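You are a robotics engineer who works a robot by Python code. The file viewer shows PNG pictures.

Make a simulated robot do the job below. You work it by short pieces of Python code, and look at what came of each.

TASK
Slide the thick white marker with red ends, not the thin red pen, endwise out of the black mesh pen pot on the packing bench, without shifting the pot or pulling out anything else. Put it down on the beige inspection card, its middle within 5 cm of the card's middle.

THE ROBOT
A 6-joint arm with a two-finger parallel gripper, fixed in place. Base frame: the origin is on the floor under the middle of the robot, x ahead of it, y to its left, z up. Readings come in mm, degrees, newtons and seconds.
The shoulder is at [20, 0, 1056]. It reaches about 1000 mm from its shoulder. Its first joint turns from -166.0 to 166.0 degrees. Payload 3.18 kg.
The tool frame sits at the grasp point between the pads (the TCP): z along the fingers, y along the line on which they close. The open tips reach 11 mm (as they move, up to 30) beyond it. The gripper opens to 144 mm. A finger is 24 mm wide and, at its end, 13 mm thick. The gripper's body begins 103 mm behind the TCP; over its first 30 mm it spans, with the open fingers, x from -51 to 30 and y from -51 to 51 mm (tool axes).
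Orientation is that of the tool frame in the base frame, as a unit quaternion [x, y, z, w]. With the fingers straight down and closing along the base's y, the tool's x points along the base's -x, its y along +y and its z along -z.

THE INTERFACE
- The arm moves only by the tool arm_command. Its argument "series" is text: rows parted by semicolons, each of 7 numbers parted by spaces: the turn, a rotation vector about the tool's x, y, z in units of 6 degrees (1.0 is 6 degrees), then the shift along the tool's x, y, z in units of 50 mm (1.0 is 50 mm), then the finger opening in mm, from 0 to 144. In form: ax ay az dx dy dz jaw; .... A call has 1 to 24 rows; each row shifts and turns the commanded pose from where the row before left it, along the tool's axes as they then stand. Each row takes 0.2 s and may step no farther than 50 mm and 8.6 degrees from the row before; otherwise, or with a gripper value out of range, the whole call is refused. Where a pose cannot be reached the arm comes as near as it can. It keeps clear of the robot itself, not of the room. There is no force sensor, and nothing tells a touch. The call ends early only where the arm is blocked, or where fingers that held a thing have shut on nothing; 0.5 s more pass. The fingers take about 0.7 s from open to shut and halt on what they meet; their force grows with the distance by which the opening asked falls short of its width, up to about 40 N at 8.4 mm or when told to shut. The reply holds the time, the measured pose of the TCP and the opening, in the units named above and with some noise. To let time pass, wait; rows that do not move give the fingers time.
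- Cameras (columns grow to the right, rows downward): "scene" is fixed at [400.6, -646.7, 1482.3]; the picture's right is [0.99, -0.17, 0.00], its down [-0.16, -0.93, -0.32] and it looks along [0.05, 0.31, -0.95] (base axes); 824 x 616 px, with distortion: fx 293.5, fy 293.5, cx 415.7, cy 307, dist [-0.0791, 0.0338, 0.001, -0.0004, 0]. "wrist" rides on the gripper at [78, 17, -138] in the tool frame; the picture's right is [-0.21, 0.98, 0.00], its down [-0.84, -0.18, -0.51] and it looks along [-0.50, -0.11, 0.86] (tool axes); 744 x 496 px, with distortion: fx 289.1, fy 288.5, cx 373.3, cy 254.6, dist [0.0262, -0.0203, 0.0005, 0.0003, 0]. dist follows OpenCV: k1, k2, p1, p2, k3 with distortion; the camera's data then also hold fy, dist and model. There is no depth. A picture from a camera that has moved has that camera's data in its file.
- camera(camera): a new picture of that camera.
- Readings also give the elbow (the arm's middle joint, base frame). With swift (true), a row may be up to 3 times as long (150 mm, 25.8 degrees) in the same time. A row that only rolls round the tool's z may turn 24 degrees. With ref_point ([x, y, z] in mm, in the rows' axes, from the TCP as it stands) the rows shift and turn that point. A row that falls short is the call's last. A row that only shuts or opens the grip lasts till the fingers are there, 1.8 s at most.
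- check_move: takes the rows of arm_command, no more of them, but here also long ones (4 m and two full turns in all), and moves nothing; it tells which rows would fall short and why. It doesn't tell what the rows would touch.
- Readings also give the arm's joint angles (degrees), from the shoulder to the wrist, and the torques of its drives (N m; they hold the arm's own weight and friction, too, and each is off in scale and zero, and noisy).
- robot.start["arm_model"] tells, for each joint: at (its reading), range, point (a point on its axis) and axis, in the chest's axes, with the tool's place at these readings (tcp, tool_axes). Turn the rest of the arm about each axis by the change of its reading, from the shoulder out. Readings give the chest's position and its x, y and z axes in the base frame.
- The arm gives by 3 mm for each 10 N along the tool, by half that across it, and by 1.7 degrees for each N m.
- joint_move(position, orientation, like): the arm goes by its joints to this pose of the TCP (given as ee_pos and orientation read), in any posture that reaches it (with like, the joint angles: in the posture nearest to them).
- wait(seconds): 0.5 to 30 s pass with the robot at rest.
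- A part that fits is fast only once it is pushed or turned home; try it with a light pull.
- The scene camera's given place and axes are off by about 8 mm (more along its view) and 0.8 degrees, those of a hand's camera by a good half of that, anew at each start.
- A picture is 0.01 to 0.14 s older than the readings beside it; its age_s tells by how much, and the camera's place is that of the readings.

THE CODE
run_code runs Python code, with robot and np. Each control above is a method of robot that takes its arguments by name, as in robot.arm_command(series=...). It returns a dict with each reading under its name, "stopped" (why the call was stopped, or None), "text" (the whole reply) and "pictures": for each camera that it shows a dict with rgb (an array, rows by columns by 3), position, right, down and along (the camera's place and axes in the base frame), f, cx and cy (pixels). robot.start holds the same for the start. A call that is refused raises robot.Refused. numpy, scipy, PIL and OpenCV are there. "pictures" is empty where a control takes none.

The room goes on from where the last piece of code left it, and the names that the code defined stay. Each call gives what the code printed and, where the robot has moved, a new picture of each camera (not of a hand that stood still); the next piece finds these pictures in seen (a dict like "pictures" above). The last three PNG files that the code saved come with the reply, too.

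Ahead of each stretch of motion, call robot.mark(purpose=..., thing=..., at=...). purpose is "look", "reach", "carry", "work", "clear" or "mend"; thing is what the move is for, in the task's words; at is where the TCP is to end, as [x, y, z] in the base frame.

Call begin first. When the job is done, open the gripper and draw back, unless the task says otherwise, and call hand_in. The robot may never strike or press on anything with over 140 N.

Request:
begin()

```text
The code runs in /workdir/runs/start0.
t: 0.0
ee_pos: [427.3, 97.0, 957.6]
orientation: [0.0, 1.0, 0.001, 0.0]
gripper_width: 143.9
joint angles: [-13.4, 16.1, 0.0, 116.8, 0.0, 47.1, 13.4]
joint torques: [-1.09, -11.36, -1.66, -6.92, 0.17, 0.17, 0.01]
elbow: [164.5, 33.1, 1421.9]
chest position: [0.6, -0.2, 1055.5]
chest axes: [[1.0, 0.0, 0.0], [0.0, 1.0, 0.0], [0.0, 0.0, 1.0]]
at 0 s; pictures: scene, wrist
```

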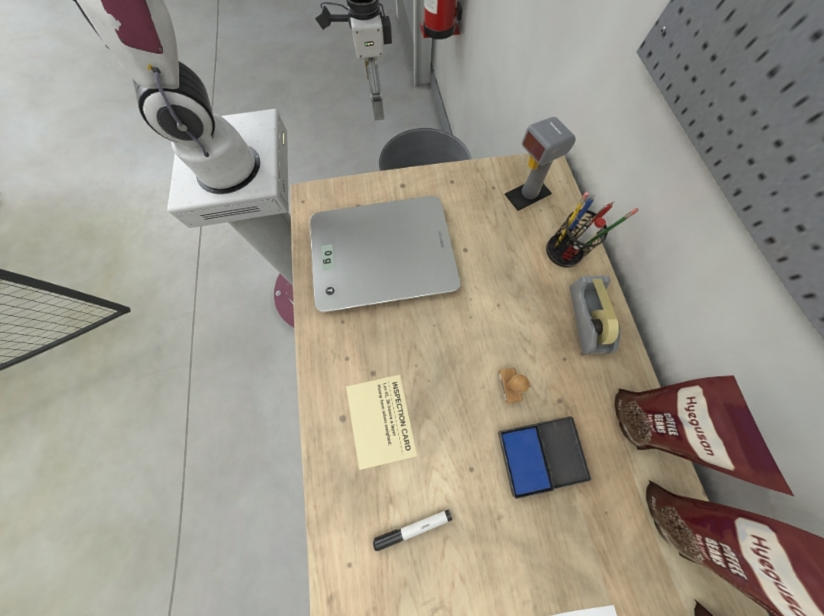

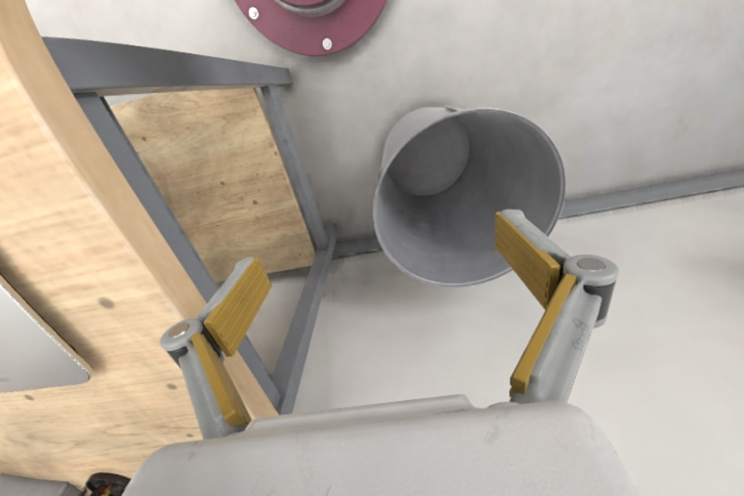

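```python
import cv2, json
from PIL import Image
s=robot.start
for k,v in s.items():
    if k!='pictures': print(k, v)
for c,p in s['pictures'].items():
    print(c,{k:(v if k!='rgb' else v.shape) for k,v in p.items()})
im=s['pictures']['scene']['rgb']
def crop(im,x0,y0,x1,y1,k,name):
    c=cv2.resize(np.ascontiguousarray(im[y0:y1,x0:x1]),None,fx=k,fy=k,interpolation=cv2.INTER_CUBIC)
    Image.fromarray(c).save(name)
crop(im,520,170,660,290,8,'pot.png')
crop(im,0,0,824,616,2,'full.png')
```

```text
stopped None
text t: 0.0
ee_pos: [427.3, 97.0, 957.6]
orientation: [0.0, 1.0, 0.001, 0.0]
gripper_width: 143.9
joint angles: [-13.4, 16.1, 0.0, 116.8, 0.0, 47.1, 13.4]
joint torques: [-1.09, -11.36, -1.66, -6.92, 0.17, 0.17, 0.01]
elbow: [164.5, 33.1, 1421.9]
chest position: [0.6, -0.2, 1055.5]
chest axes: [[1.0, 0.0, 0.0], [0.0, 1.0, 0.0], [0.0, 0.0, 1.0]]
t 0.0
ee_pos [427.3, 97.0, 957.6]
orientation [0.0, 1.0, 0.001, 0.0]
gripper_width 143.9
joint angles [-13.4, 16.1, 0.0, 116.8, 0.0, 47.1, 13.4]
joint torques [-1.09, -11.36, -1.66, -6.92, 0.17, 0.17, 0.01]
elbow [164.5, 33.1, 1421.9]
chest position [0.6, -0.2, 1055.5]
chest axes [[1.0, 0.0, 0.0], [0.0, 1.0, 0.0], [0.0, 0.0, 1.0]]
arm_model {'at': [-13.41, 16.14, 0.0, 116.76, -0.01, 47.11, 13.41], 'range': [[-164.0, 164.0], [-84.0, 118.0], [0.0, 0.0], [2.0, 147.0], [-164.0, 164.0], [-115.0, 55.0], [-172.0, 172.0]], 'point': [[20.0, 0.0, -168.4], [20.0, 0.0, 0.0], [51.9, 7.6, 113.4], [162.2, 33.9, 367.3], [264.2, 58.2, 322.1], [427.3, 97.1, 166.3], [427.3, 97.1, 96.3]], 'axis': [[0.0, 0.0, -1.0], [-0.232, 0.9727, 0.0], [0.0, 0.0, 0.0], [-0.232, 0.9727, 0.0], [0.7126, 0.1699, -0.6807], [-0.232, 0.9727, -0.0001], [0.0, -0.0001, -1.0]], 'slides': [False, False, False, False, False, False, False], 'tcp': [427.3, 97.1, -99.7], 'tool_axes':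 [[-1.0, -0.0001, 0.0], [-0.0001, 1.0, -0.0001], [0.0, -0.0001, -1.0]]}
scene {'position': array([ 400.6, -646.7, 1482.3]), 'right': array([ 0.9851, -0.172 ,  0.    ]), 'down': array([-0.163 , -0.9336, -0.319 ]), 'along': array([ 0.0549,  0.3142, -0.9478]), 'f': 293.5, 'cx': 415.7, 'cy': 307.0, 'fy': 293.5, 'dist': array([-0.0791,  0.0338,  0.001 , -0.0004,  0.    ]), 'model': 'radial', 'age_s': 0.108, 'rgb': (616, 824, 3)}
wrist {'position': array([ 350.9,  113.7, 1092.8]), 'right': array([2.091e-01, 9.779e-01, 7.000e-04]), 'down': array([ 0.8422, -0.1804,  0.508 ]), 'along': array([ 0.4969, -0.1056, -0.8614]), 'f': 289.1, 'cx': 373.3, 'cy': 254.6, 'fy': 288.5, 'dist': array([ 0.0262, -0.0203,  0.0005,  0.0003,  0.    ]), 'model': 'radial', 'age_s': 0.115, 'rgb': (496, 744, 3)}
at 0 s; pictures: pot.png, full.png
```

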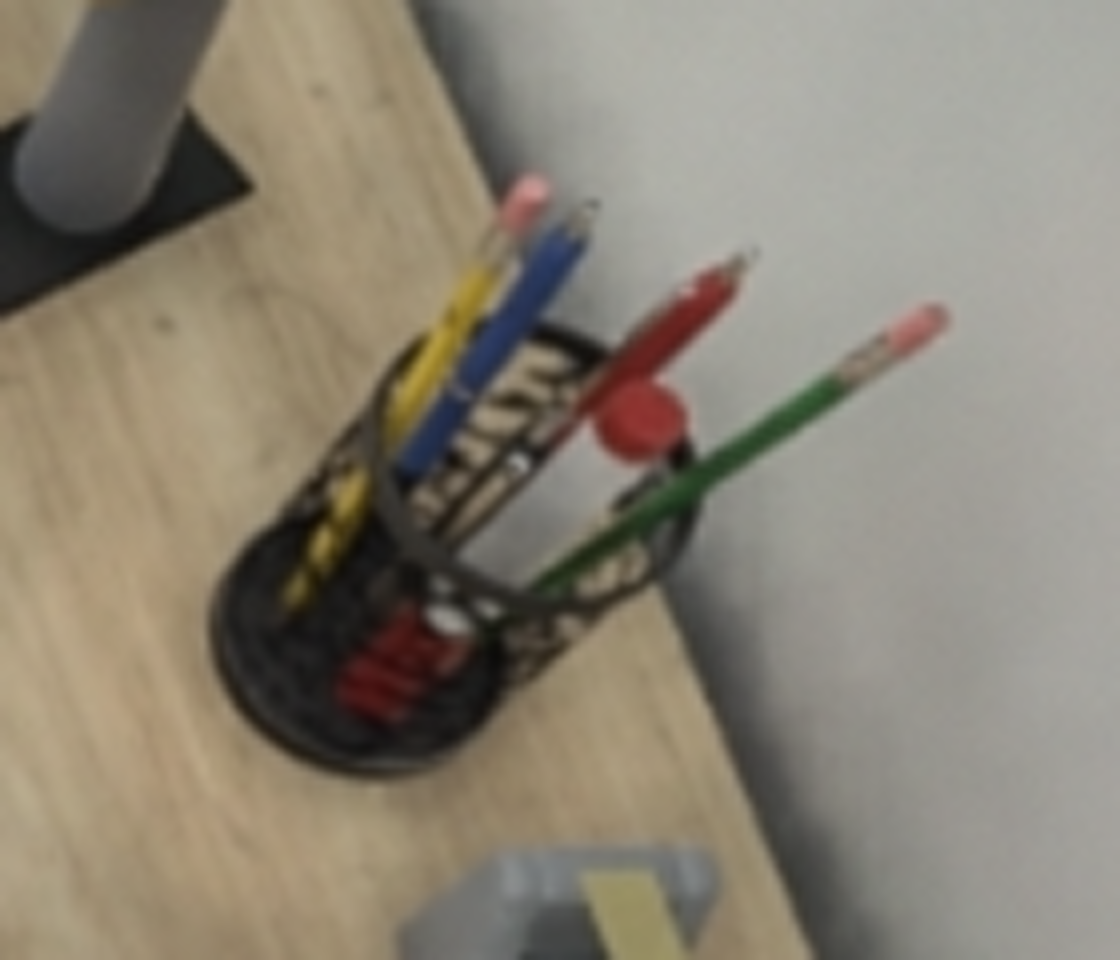

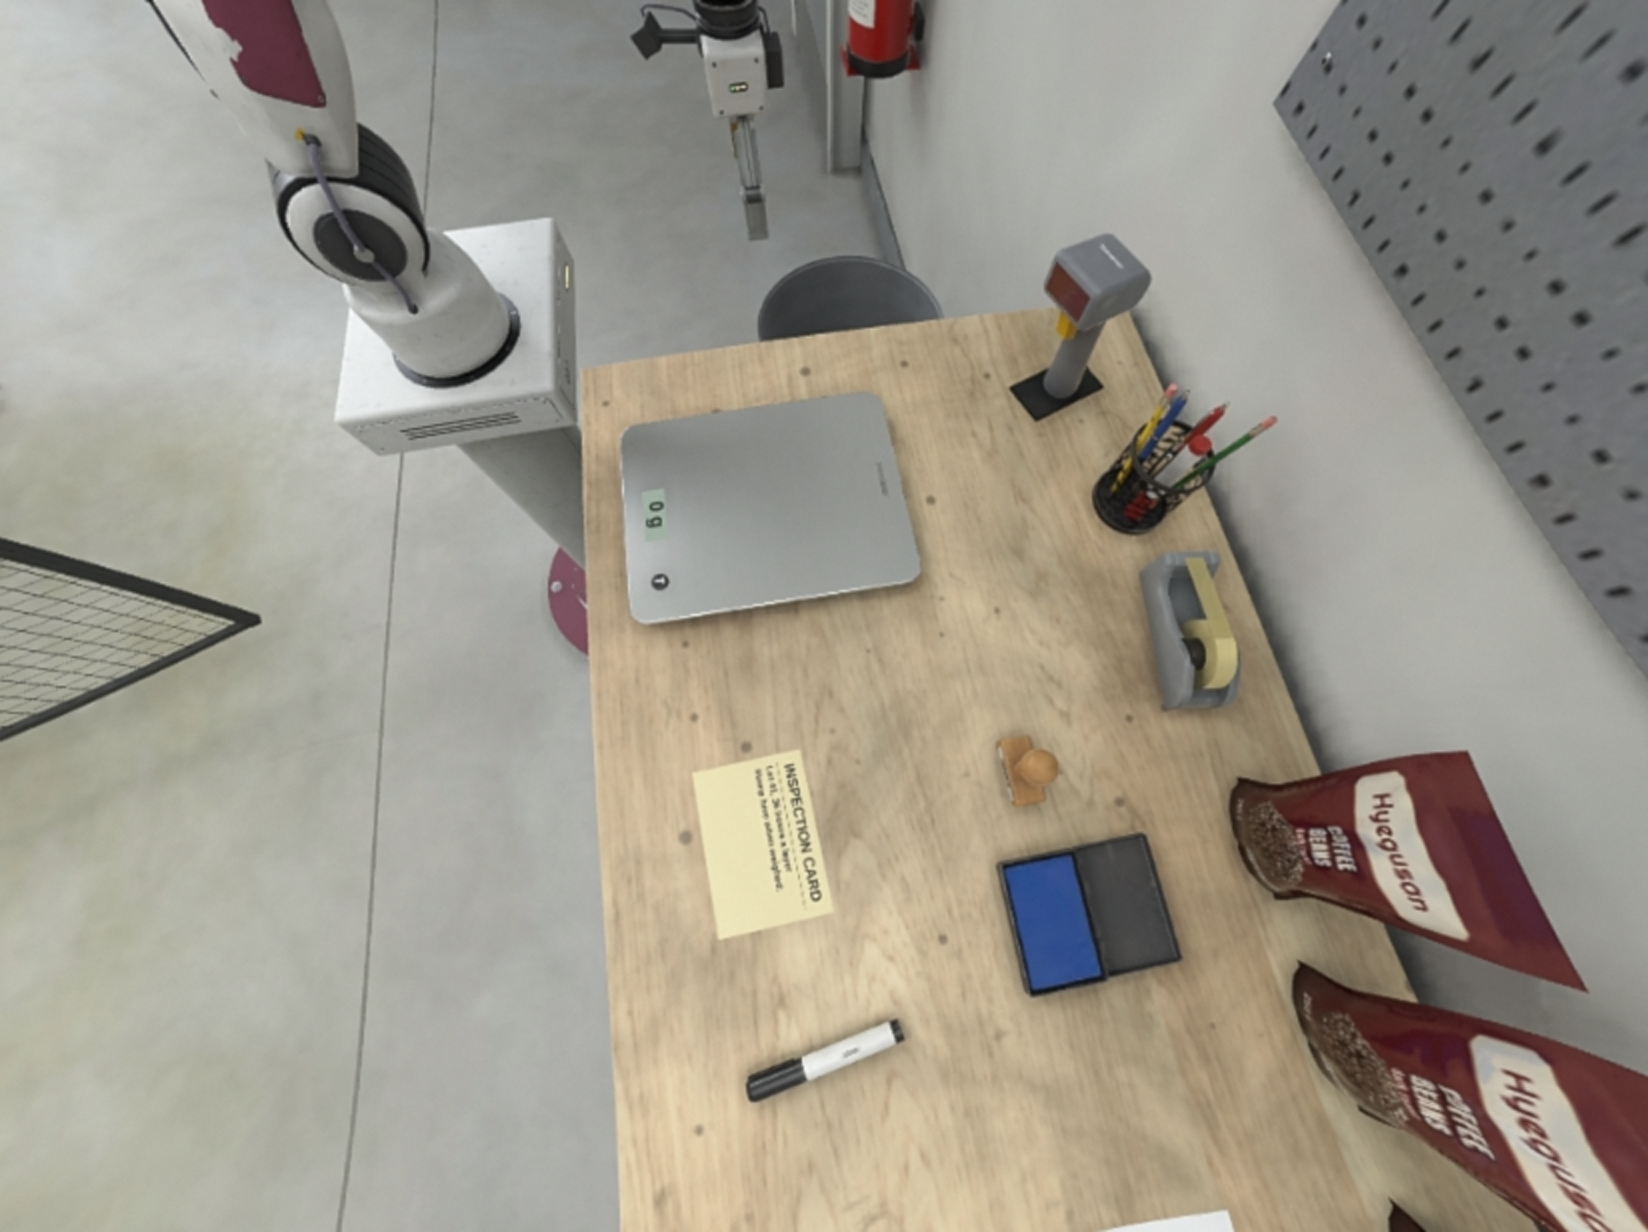

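```python
from scipy.spatial.transform import Rotation as Rot
def K(p): return np.array([[p['f'],0,p['cx']],[0,p['fy'],p['cy']],[0,0,1.]])
def Rc(p): return np.array([p['right'],p['down'],p['along']]).T
def ray(p,u,v):
    n=cv2.undistortPointsIter(np.array([[[u,v]]],float),K(p),np.array(p['dist'],float),None,None,(3,100,1e-10))[0,0]
    d=Rc(p)@np.array([n[0],n[1],1]); return np.array(p['position'],float),d/np.linalg.norm(d)
def proj(p,X):
    X=np.atleast_2d(np.array(X,float)); Y=(X-p['position'])@Rc(p)
    return cv2.projectPoints(Y,np.zeros(3),np.zeros(3),K(p),np.array(p['dist'],float))[0][:,0]
def onz(p,u,v,z):
    o,d=ray(p,u,v); return o+d*(z-o[2])/d[2]
def tri(obs):
    A=np.zeros((3,3));b=np.zeros(3);rs=[ray(*o) for o in obs]
    for o,d in rs:
        M=np.eye(3)-np.outer(d,d);A+=M;b+=M@o
    X=np.linalg.solve(A,b)
    return X,[np.linalg.norm(np.cross(X-o,d)) for o,d in rs]
np.set_printoptions(precision=2,suppress=True)
S0=s['pictures']['scene'];W0=s['pictures']['wrist']
for a,b in [((402.5,185.5),(106,303)),((452,182),(170,386)),((465,250),(29,397))]:
    print(tri([(S0,*a),(W0,*b)]))
crop(W0['rgb'],0,250,300,496,4,'w.png')
crop(S0['rgb'],380,130,660,370,4,'s.png')
```

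```text
(array([ 457.79, -138.02,  903.27]), [np.float64(1.3858378742719033), np.float64(1.385837874271904)])
(array([ 576.1 , -149.82,  901.95]), [np.float64(3.320571490050943), np.float64(3.3205714900508734)])
(array([ 568.41, -336.39,  894.34]), [np.float64(0.3103288071607345), np.float64(0.31032880716091643)])
at 0 s; pictures: w.png, s.png
```

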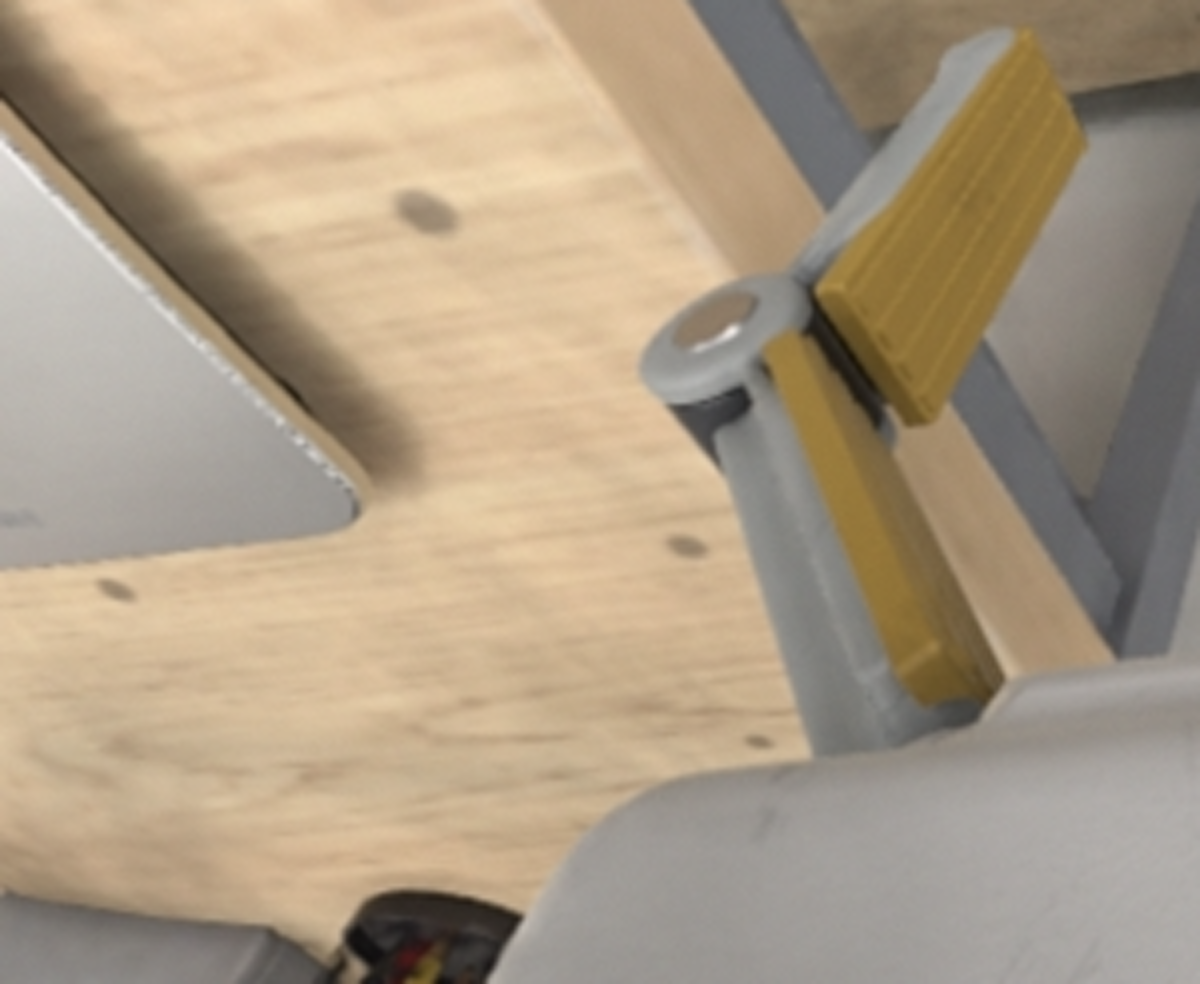

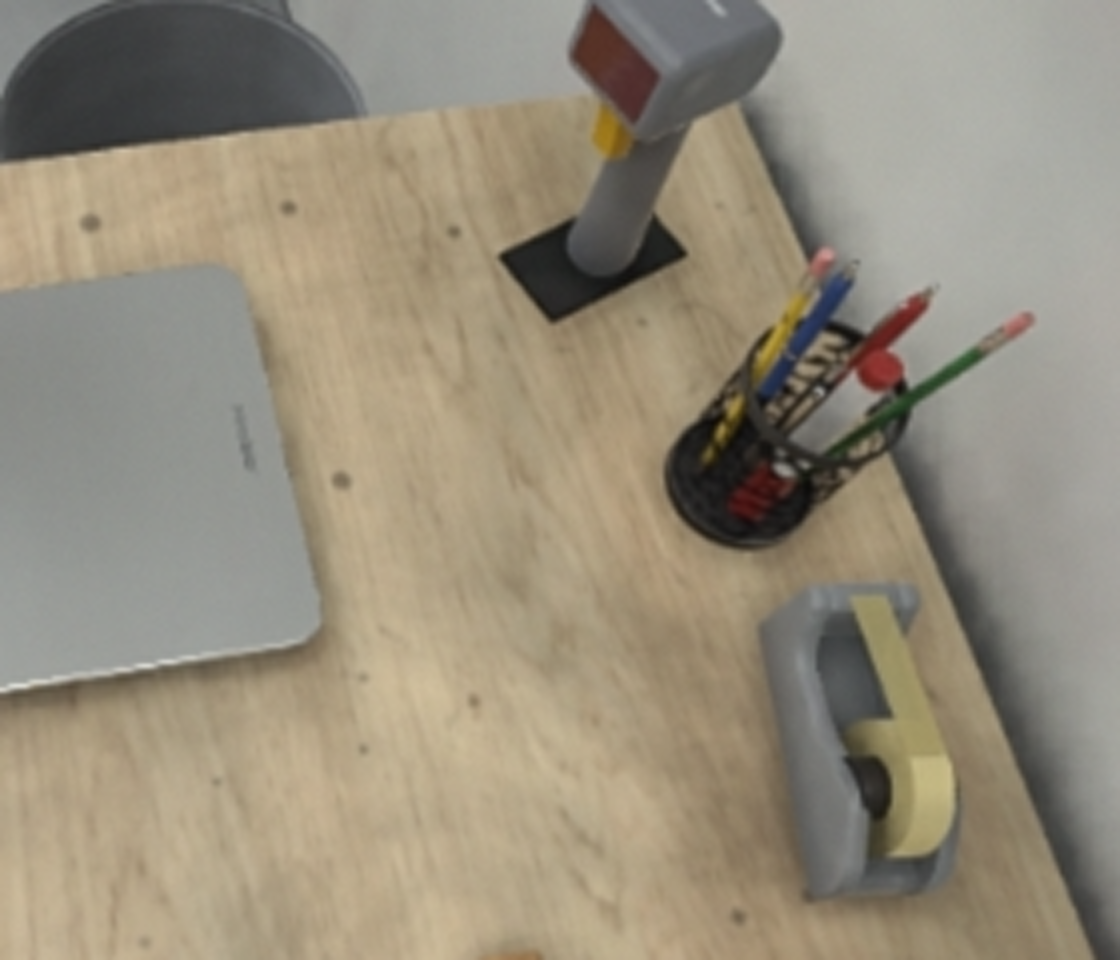

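```python
def avgpic(cam,n=8):
    ps=[robot.camera(camera=cam)['pictures'][cam] for i in range(n)]
    p=dict(ps[0]);p['rgb']=np.mean([q['rgb'].astype(float) for q in ps],0).round().astype(np.uint8)
    for k in ['position','right','down','along']: p[k]=np.mean([q[k] for q in ps],0)
    return p
SA=avgpic('scene',6)
crop(SA['rgb'],535,180,650,275,10,'pot.png')
for n,uv in dict(c1=(346.5,386),c2=(400,375),c3=(416.5,456),c4=(359.5,469.5),potbase=(565.5,250),back1=(565,155),back2=(660,385),back3=(708,498),front1=(292,184),front2=(310,610),mk1=(374,545),mk2=(451,515),scanner=(528,194),tape=(595,320),stamp=(513,386)).items():
    print(n,onz(S0,*uv,900))
for z in [980,990,1000,1010,1020,1030,1040,1060,1080]:
    print(z,'rim',onz(S0,587,228,z),'mk',onz(S0,600.5,222,z),'red',onz(S0,613,202,z),'green',onz(S0,637,209.5,z),'blue',onz(S0,594,196,z),'yel',onz(S0,586.5,193,z))
```

```text
c1 [ 274.69 -589.47  900.  ]
c2 [ 380.16 -586.11  900.  ]
c3 [ 386.75 -734.9   900.  ]
c4 [ 281.78 -739.95  900.  ]
potbase [ 796.77 -376.65  900.  ]
back1 [ 897.37 -102.68  900.  ]
back2 [ 887.64 -699.38  900.  ]
back3 [ 885.11 -895.22  900.  ]
front1 [184.53 -78.94 900.  ]
front2 [ 179.23 -929.49  900.  ]
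mk1 [ 291.67 -860.52  900.  ]
mk2 [ 429.33 -839.04  900.  ]
scanner [ 758.15 -211.22  900.  ]
tape [ 803.56 -547.36  900.  ]
stamp [ 592.79 -645.64  900.  ]
980 rim [ 805.51 -371.91  980.  ] mk [ 839.96 -362.43  980.  ] red [ 887.72 -318.5   980.  ] green [ 932.67 -344.78  980.  ] blue [ 851.79 -297.33  980.  ] yel [ 838.18 -287.31  980.  ]
990 rim [ 797.45 -377.38  990.  ] mk [ 831.21 -368.09  990.  ] red [ 878.02 -325.03  990.  ] green [ 922.07 -350.8   990.  ] blue [ 842.81 -304.29  990.  ] yel [ 829.46 -294.46  990.  ]
1000 rim [ 789.39 -382.85 1000.  ] mk [ 822.47 -373.75 1000.  ] red [ 868.32 -331.57 1000.  ] green [ 911.48 -356.81 1000.  ] blue [ 833.83 -311.24 1000.  ] yel [ 820.75 -301.62 1000.  ]
1010 rim [ 781.33 -388.32 1010.  ] mk [ 813.72 -379.4  1010.  ] red [ 858.62 -338.1  1010.  ] green [ 900.89 -362.82 1010.  ] blue [ 824.84 -318.2  1010.  ] yel [ 812.04 -308.77 1010.  ]
1020 rim [ 773.26 -393.79 1020.  ] mk [ 804.97 -385.06 1020.  ] red [ 848.93 -344.64 1020.  ] green [ 890.29 -368.83 1020.  ] blue [ 815.86 -325.15 1020.  ] yel [ 803.33 -315.93 1020.  ]
1030 rim [ 765.2  -399.26 1030.  ] mk [ 796.23 -390.72 1030.  ] red [ 839.23 -351.17 1030.  ] green [ 879.7  -374.84 1030.  ] blue [ 806.88 -332.11 1030.  ] yel [ 794.62 -323.08 1030.  ]
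1040 rim [ 757.14 -404.73 1040.  ] mk [ 787.48 -396.38 1040.  ] red [ 829.53 -357.7  1040.  ] green [ 869.11 -380.85 1040.  ] blue [ 797.9  -339.06 1040.  ] yel [ 785.91 -330.24 1040.  ]
1060 rim [ 741.02 -415.67 1060.  ] mk [ 769.98 -407.7  1060.  ] red [ 810.13 -370.77 1060.  ] green [ 847.92 -392.87 1060.  ] blue [ 779.93 -352.97 1060.  ] yel [ 768.48 -344.55 1060.  ]
1080 rim [ 724.9  -426.62 1080.  ] mk [ 752.49 -419.02 1080.  ] red [ 790.74 -383.84 1080.  ] green [ 826.74 -404.89 1080.  ] blue [ 761.97 -366.88 1080.  ] yel [ 751.06 -358.86 1080.  ]
at 0 s; pictures: pot.png
```

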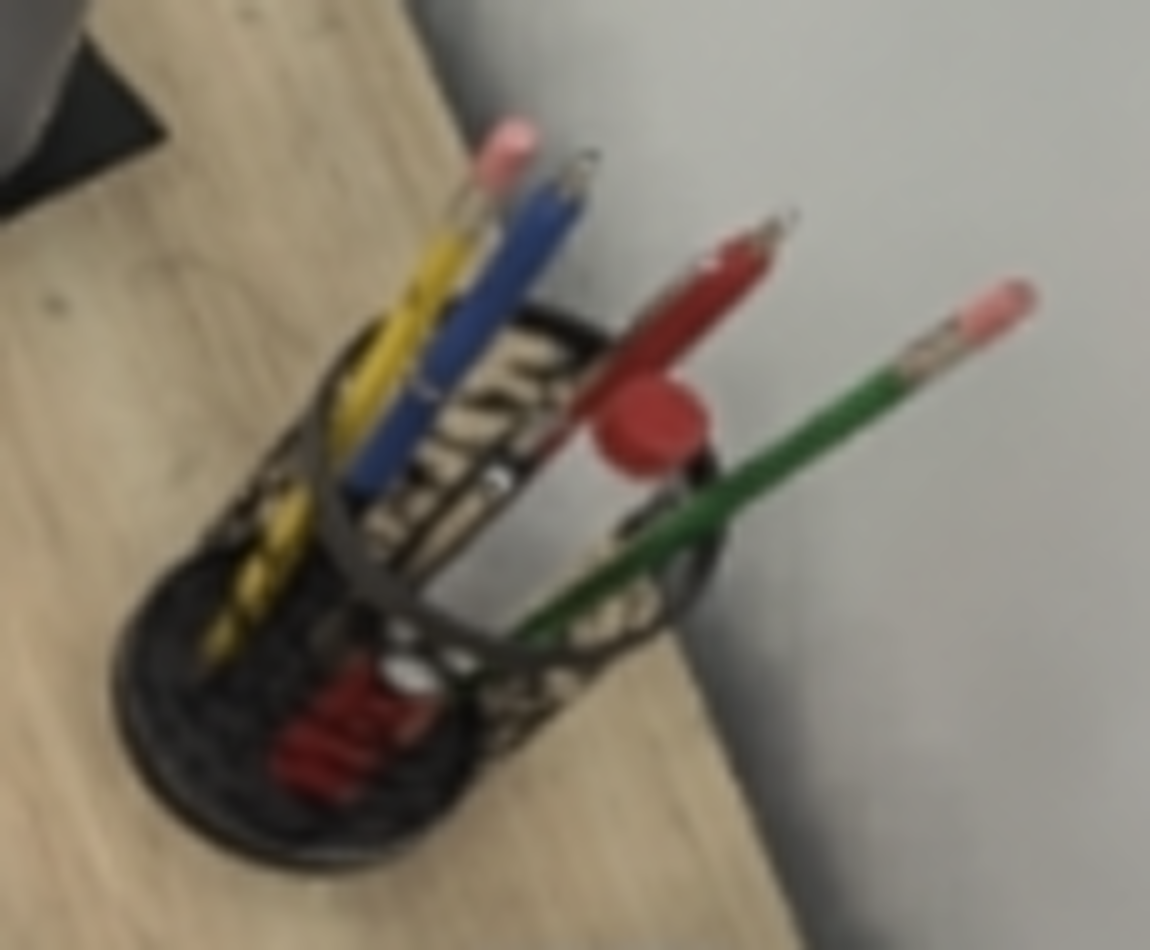

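```python
from scipy.spatial.transform import Slerp
def ori(az,tilt):
    # tool z leans 'tilt' from straight down toward azimuth az; closing line level; camera on the under side
    return Rot.from_euler('z',az,degrees=True)*Rot.from_euler('y',-tilt,degrees=True)*Rot.from_quat([0,1,0,0])
def rows_from(poses,p0,R0):
    out=[];p=np.array(p0,float);R=R0
    for q,Q,j in poses:
        rv=(R.inv()*Q).as_rotvec(degrees=True)/6; d=R.inv().apply(np.array(q)-p)/50
        out.append(' '.join(f'{x:.4f}' for x in [*rv,*d])+f' {j:.1f}');p=np.array(q,float);R=Q
    return '; '.join(out)
def ease(n,a=0.3):
    t=np.linspace(0,1,2001);v=np.minimum(1,np.minimum(t,1-t)/a);v=0.5-0.5*np.cos(np.pi*v)+0.05
    c=np.cumsum(v);c=(c-c[0])/(c[-1]-c[0]);return np.interp(np.arange(1,n+1)/n,t,c)
def bez(P,u):
    P=[np.array(x,float) for x in P]
    while len(P)>1: P=[a*(1-u)+b*u for a,b in zip(P[:-1],P[1:])]
    return P[0]
def path(P,R0,R1,j0,j1,n,a=0.3):
    sl=Slerp([0,1],Rot.concatenate([R0,R1]))
    return [(bez(P,u),sl(min(u,1)),j0+(j1-j0)*u) for u in ease(n,a)]
def pose(r): return np.array(r['ee_pos'],float),Rot.from_quat(r['orientation'])
p0,R0=pose(s)
Rg=ori(-22,55); mk=np.array([788,-396,1025.])
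pre=mk-150*Rg.apply([0,0,1]); print(pre,Rg.as_matrix(), 'cam',pre+Rg.apply([78,17,-138]))
ps=path([p0,[470,-60,1100],pre],R0,Rg,144,44,18,0.25)
ps=[(a,b,max(44,144-100*(i+1)/12)) for i,(a,b,c) in enumerate(ps)]
ser=rows_from(ps,p0,R0)
for a,b,c in ps: print(a,a+b.apply([78,17,-138]),c)
print(robot.check_move(series=ser)['text'])
# scanner head
for z in (1040,1060,1080): print(onz(S0,549,135,z))
# pegboard corner on the wall plane
o,d=ray(S0,638,52);print(o+d*(885-o[0])/d[0]);o,d=ray(S0,823,335);print(o+d*(880-o[0])/d[0])
```

```text
[ 674.07 -349.97 1111.04] [[-0.53  0.37  0.76]
 [ 0.21  0.93 -0.31]
 [-0.82  0.   -0.57]] cam [ 534.15 -275.1  1126.3 ]
[427.84  95.03 959.38] [ 349.06  112.09 1096.93] 135.66666666666666
[429.77  88.25 965.34] [ 348.37  106.46 1101.21] 127.33333333333333
[434.26  73.79 977.36] [ 347.55   94.41 1109.54] 119.0
[441.91  51.81 993.92] [ 347.83   76.05 1120.32] 110.66666666666666
[ 452.14   25.7  1011.3 ] [ 350.29   54.12 1130.61] 102.33333333333334
[ 464.14   -1.95 1027.37] [ 355.09   30.77 1138.98] 94.0
[ 477.85  -31.01 1042.05] [ 362.28    6.07 1145.42] 85.66666666666666
[ 493.28  -61.49 1055.33] [ 371.88  -20.   1149.97] 77.33333333333333
[ 510.42  -93.38 1067.21] [ 383.93  -47.46 1152.7 ] 69.0
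[ 529.28 -126.69 1077.69] [ 398.46  -76.34 1153.63] 60.66666666666667
[ 549.86 -161.41 1086.78] [ 415.49 -106.66 1152.84] 52.33333333333333
[ 572.15 -197.54 1094.47] [ 435.04 -138.45 1150.38] 44
[ 596.15 -235.09 1100.76] [ 457.12 -171.73 1146.3 ] 44
[ 621.75 -273.85 1105.64] [ 481.63 -206.36 1140.69] 44
[ 645.8  -309.31 1108.8 ] [ 505.42 -238.26 1134.49] 44
[ 663.06 -334.25 1110.34] [ 522.86 -260.82 1129.59] 44
[ 671.55 -346.39 1110.89] [ 531.56 -271.84 1127.06] 44
[ 674.07 -349.97 1111.04] [ 534.15 -275.1  1126.3 ] 44
every row is in reach
[ 763.82 -176.22 1040.  ]
[ 747.39 -197.49 1060.  ]
[ 730.97 -218.77 1080.  ]
[ 885.   -141.2  1159.66]
[ 880.   -653.13 1156.29]
at 0 s; pictures: scene, wrist
```

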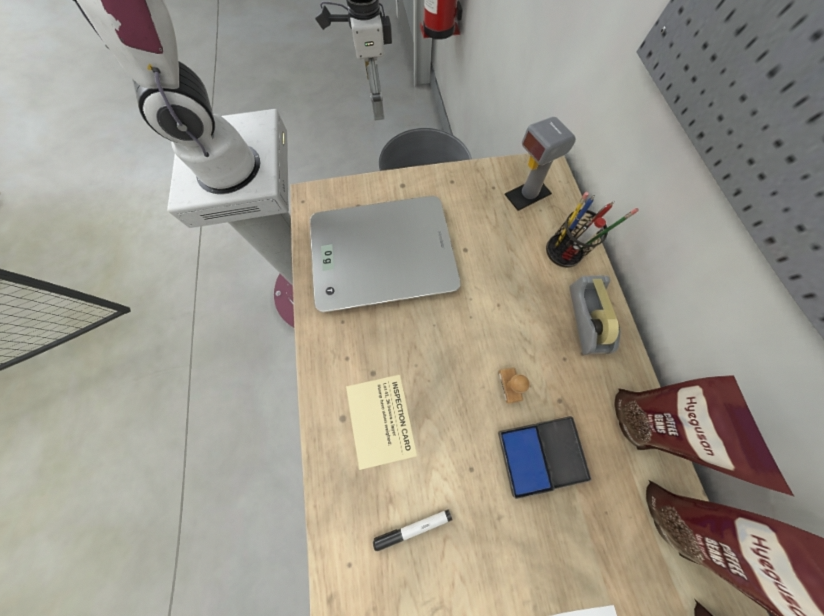

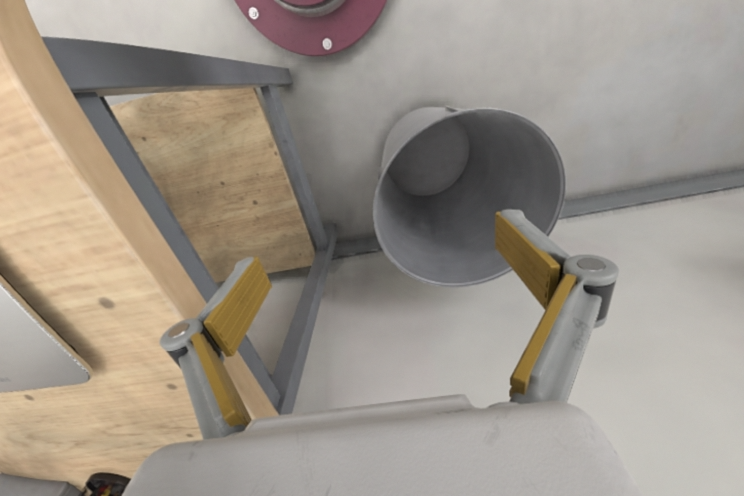

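```python
WA0=avgpic('wrist',5)
robot.mark(purpose='reach',thing='thick white marker with red ends',at=[788,-396,1025])
r=robot.arm_command(series=ser);print(r['text'])
cmd_p,cmd_R=ps[-1][0],ps[-1][1]
print(cmd_p,cmd_R.as_quat())
W1=avgpic('wrist',6);S1=avgpic('scene',4)
print({k:v for k,v in W1.items() if k!='rgb'})
u=proj(W1,[[790,-385,1000]])[0].astype(int);print(u)
crop(W1['rgb'],u[0]-110,max(0,u[1]-110),u[0]+110,u[1]+110,5,'w.png')
```

```text
t: 4.0
ee_pos: [673.8, -349.9, 1110.8]
orientation: [0.167, 0.872, -0.09, 0.452]
gripper_width: 44.5
joint angles: [30.7, 26.8, 0.0, 91.6, 45.8, 10.0, -50.8]
joint torques: [-0.92, -16.11, -1.7, -9.29, 0.34, -1.11, -0.01]
elbow: [204.4, -108.1, 1392.4]
joints allow a turn about the tool's z of: [230.0, -120.0]
chest position: [0.6, -0.2, 1055.5]
chest axes: [[1.0, 0.0, 0.0], [0.0, 1.0, 0.0], [0.0, 0.0, 1.0]]
[ 674.07 -349.97 1111.04] [ 0.17  0.87 -0.09  0.45]
{'position': array([ 534.5, -275.3, 1125.4]), 'right': array([0.47, 0.87, 0.16]), 'down': array([-0.  , -0.19,  0.98]), 'along': array([ 0.88, -0.46, -0.09]), 'f': 289.1, 'cx': 373.3, 'cy': 254.6, 'fy': 288.5, 'dist': array([ 0.03, -0.02,  0.  ,  0.  ,  0.  ]), 'model': 'radial', 'age_s': 0.124}
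[378 150]
at 4 s; pictures: scene, wrist, w.png
```

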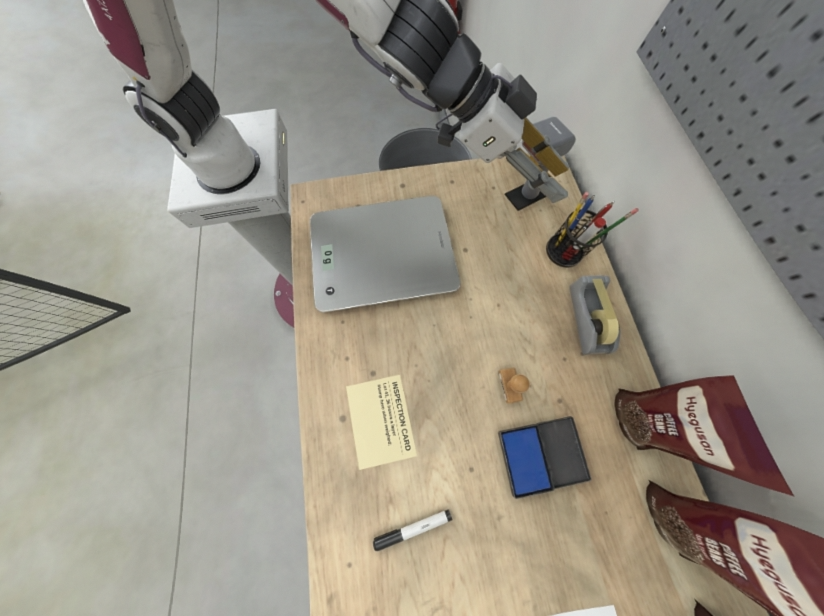

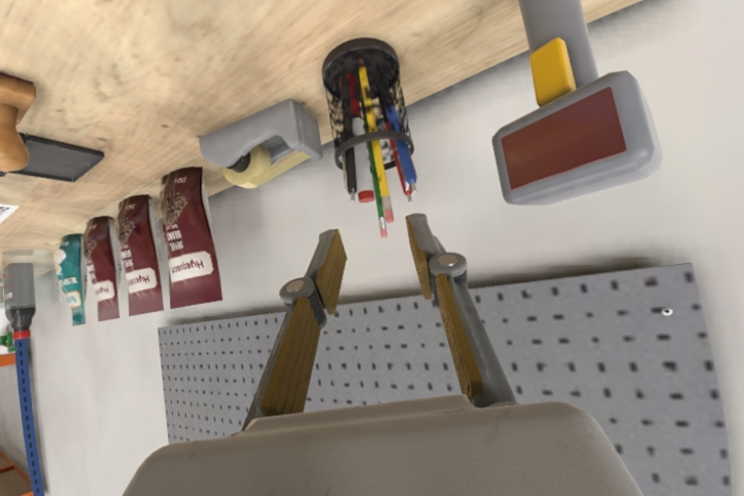

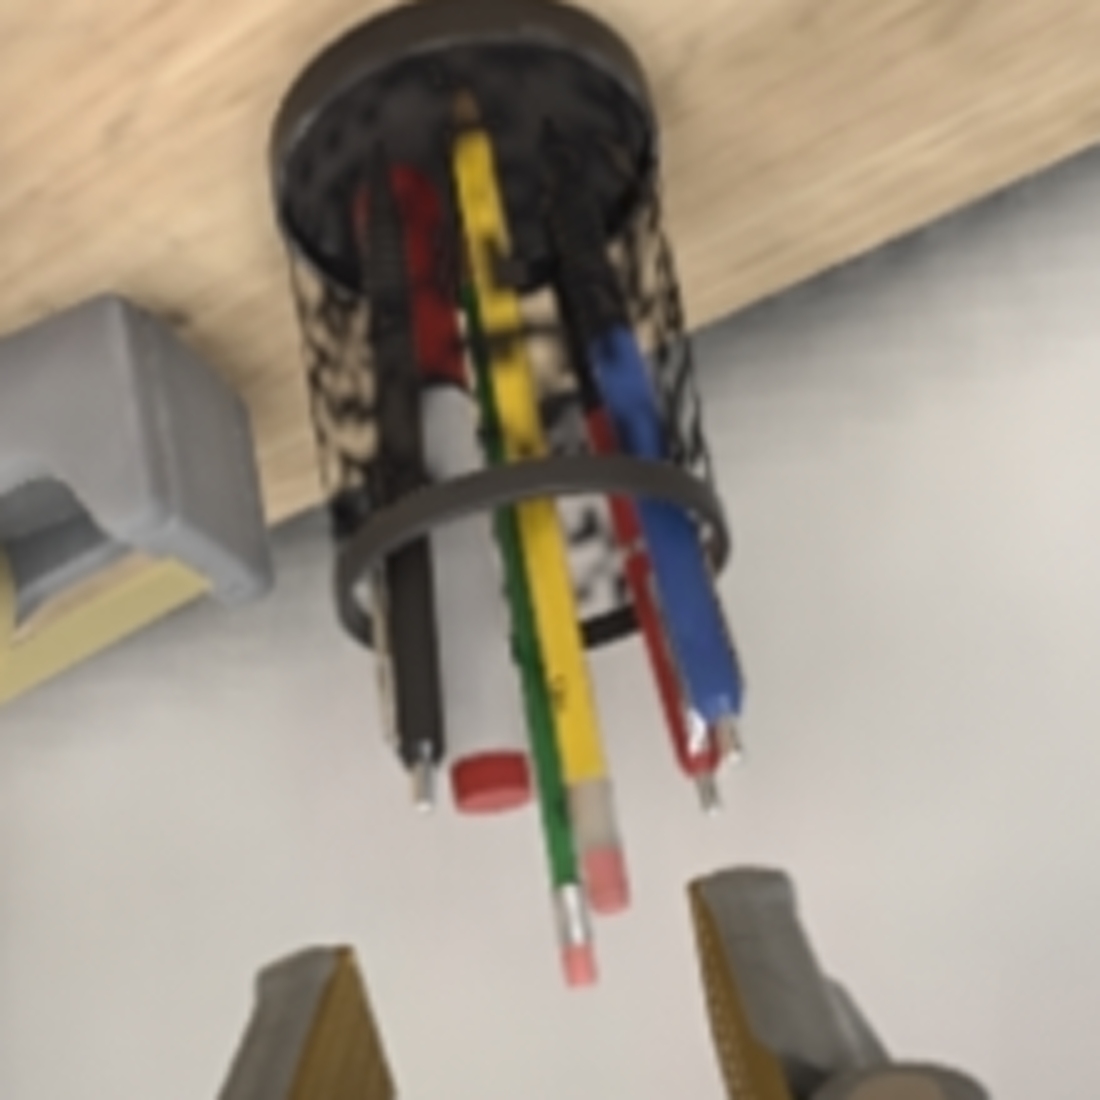

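```python
tops=dict(black=((584.7,227),(352.6,200.6)),marker=((600.2,221.5),(366.0,198.6)),green=((636.7,209),(383.6,236)),yellow=((586.2,193),(389.4,220.2)),red=((613.7,201),(409.8,200.8)),blue=((593.5,195.3),(414.4,191.6)),ybot=((555,247),(360.6,59)))
for k,(a,b) in tops.items(): print(k,tri([(SA,*a),(W1,*b)]))
crop(W1['rgb'],310,25,430,145,9,'w1.png')
crop(W1['rgb'],320,120,440,245,9,'w2.png')
crop(S1['rgb'],540,200,620,272,14,'s1.png')
```

```text
black (array([ 750.27, -403.82, 1049.88]), [np.float64(4.193983118273269), np.float64(4.193983118273294)])
marker (array([ 779.15, -400.87, 1047.46]), [np.float64(1.493866146518654), np.float64(1.4938661465185803)])
green (array([ 821.45, -407.82, 1081.65]), [np.float64(2.9775671984817422), np.float64(2.9775671984819048)])
yellow (array([ 744.7 , -364.28, 1082.89]), [np.float64(3.18995836654781), np.float64(3.1899583665476143)])
red (array([ 814.47, -368.43, 1054.05]), [np.float64(3.3310456188139486), np.float64(3.331045618814206)])
blue (array([ 780.4 , -351.43, 1055.78]), [np.float64(2.8388637987259098), np.float64(2.838863798725785)])
ybot (array([ 761.2 , -375.78,  924.24]), [np.float64(1.7939706613304152), np.float64(1.793970661330149)])
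at 4 s; pictures: w1.png, w2.png, s1.png
```

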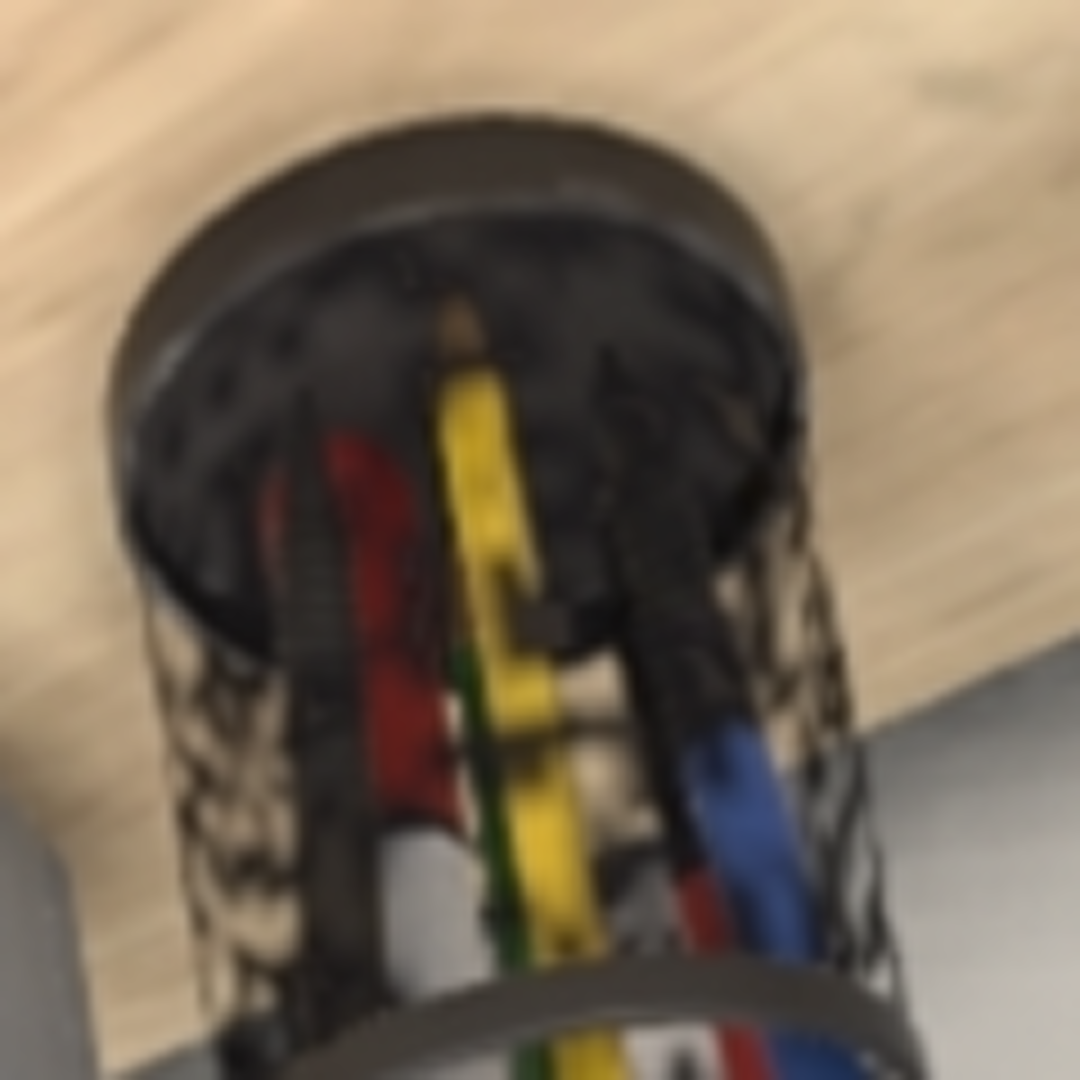

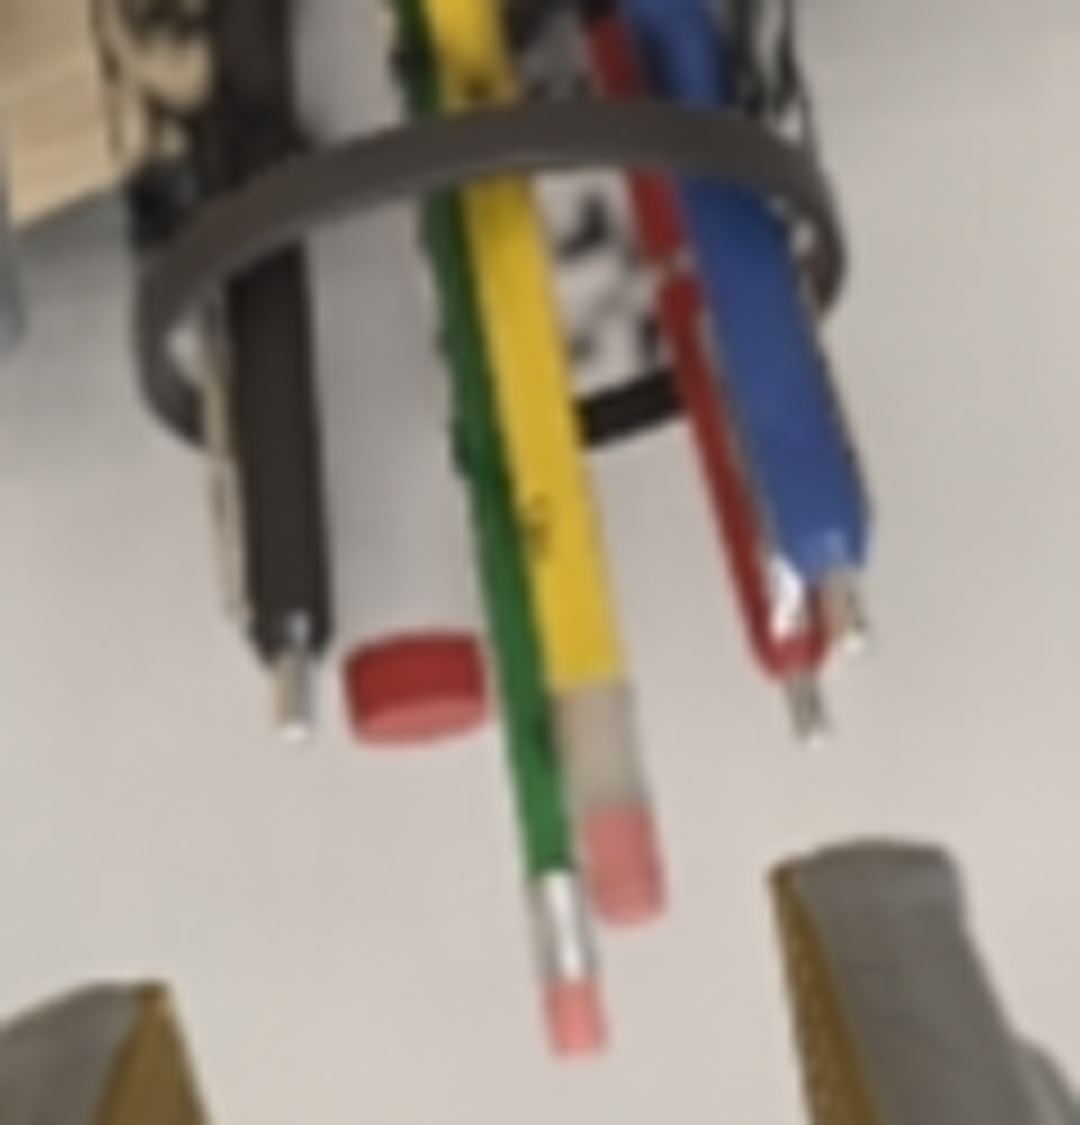

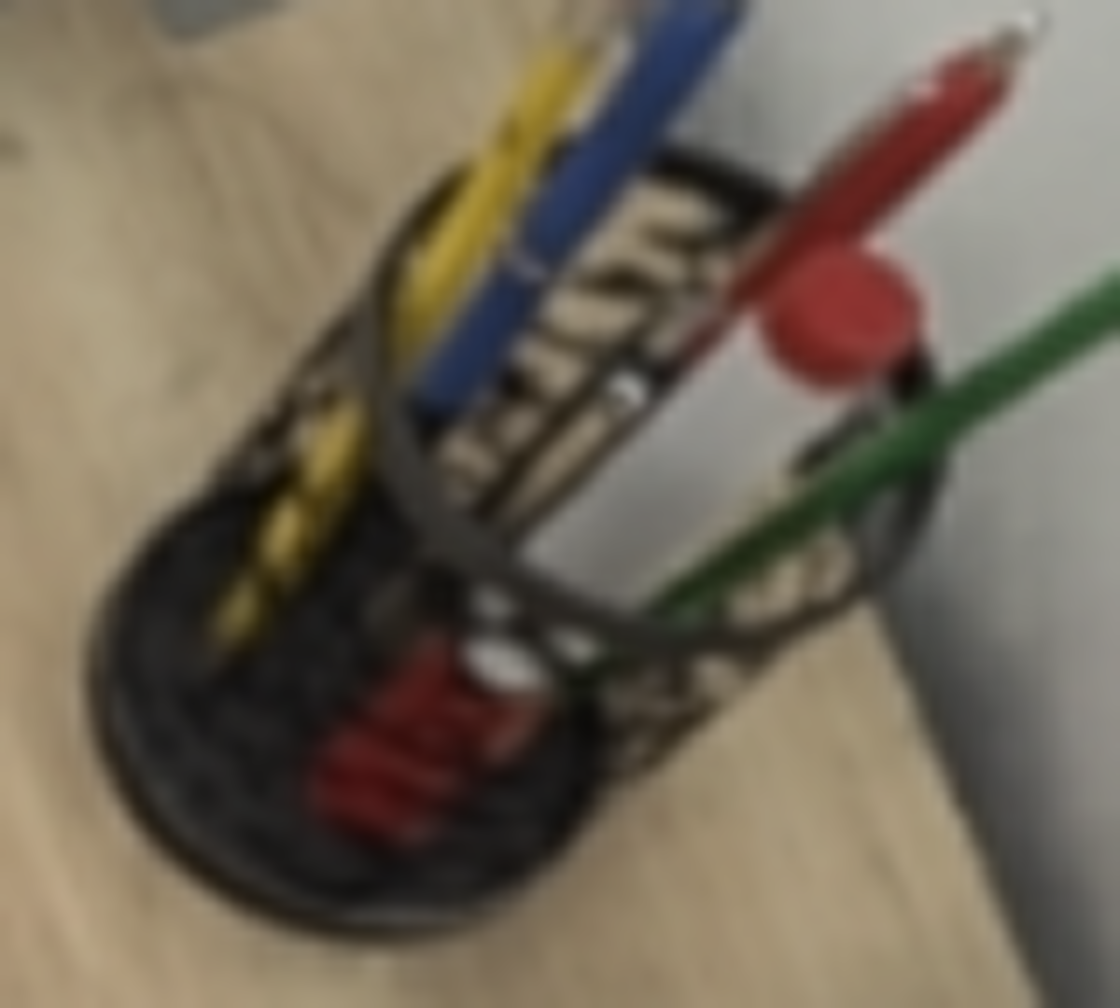

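```python
def cropg(im,x0,y0,x1,y1,k,step=10):
    c=cv2.resize(np.ascontiguousarray(im[y0:y1,x0:x1]),None,fx=k,fy=k,interpolation=cv2.INTER_CUBIC)
    for x in range((x0//step+1)*step,x1,step):
        X=int((x-x0+0.5)*k);cv2.line(c,(X,0),(X,8),(0,0,255),1);cv2.putText(c,str(x),(X-14,22),0,0.4,(0,0,255),1)
        for y in range((y0//step+1)*step,y1,step): cv2.circle(c,(X,int((y-y0+0.5)*k)),1,(0,0,255),-1)
    for y in range((y0//step+1)*step,y1,step):
        Y=int((y-y0+0.5)*k);cv2.putText(c,str(y),(2,Y+4),0,0.4,(0,0,255),1)
    return c
def sv(c,n): Image.fromarray(c).save(n)
sv(np.hstack([cropg(W1['rgb'],270,205,360,335,8),cropg(W1['rgb'],395,205,485,335,8)]),'a.png')
sv(np.hstack([cropg(WA0['rgb'],155,245,280,375,6),cropg(WA0['rgb'],485,200,625,330,6)]),'b.png')
sv(np.hstack([cropg(SA['rgb'],345,20,405,130,7),cropg(S1['rgb'],460,100,580,210,7)]),'c.png')
```

```text
at 4 s; pictures: a.png, b.png, c.png
```

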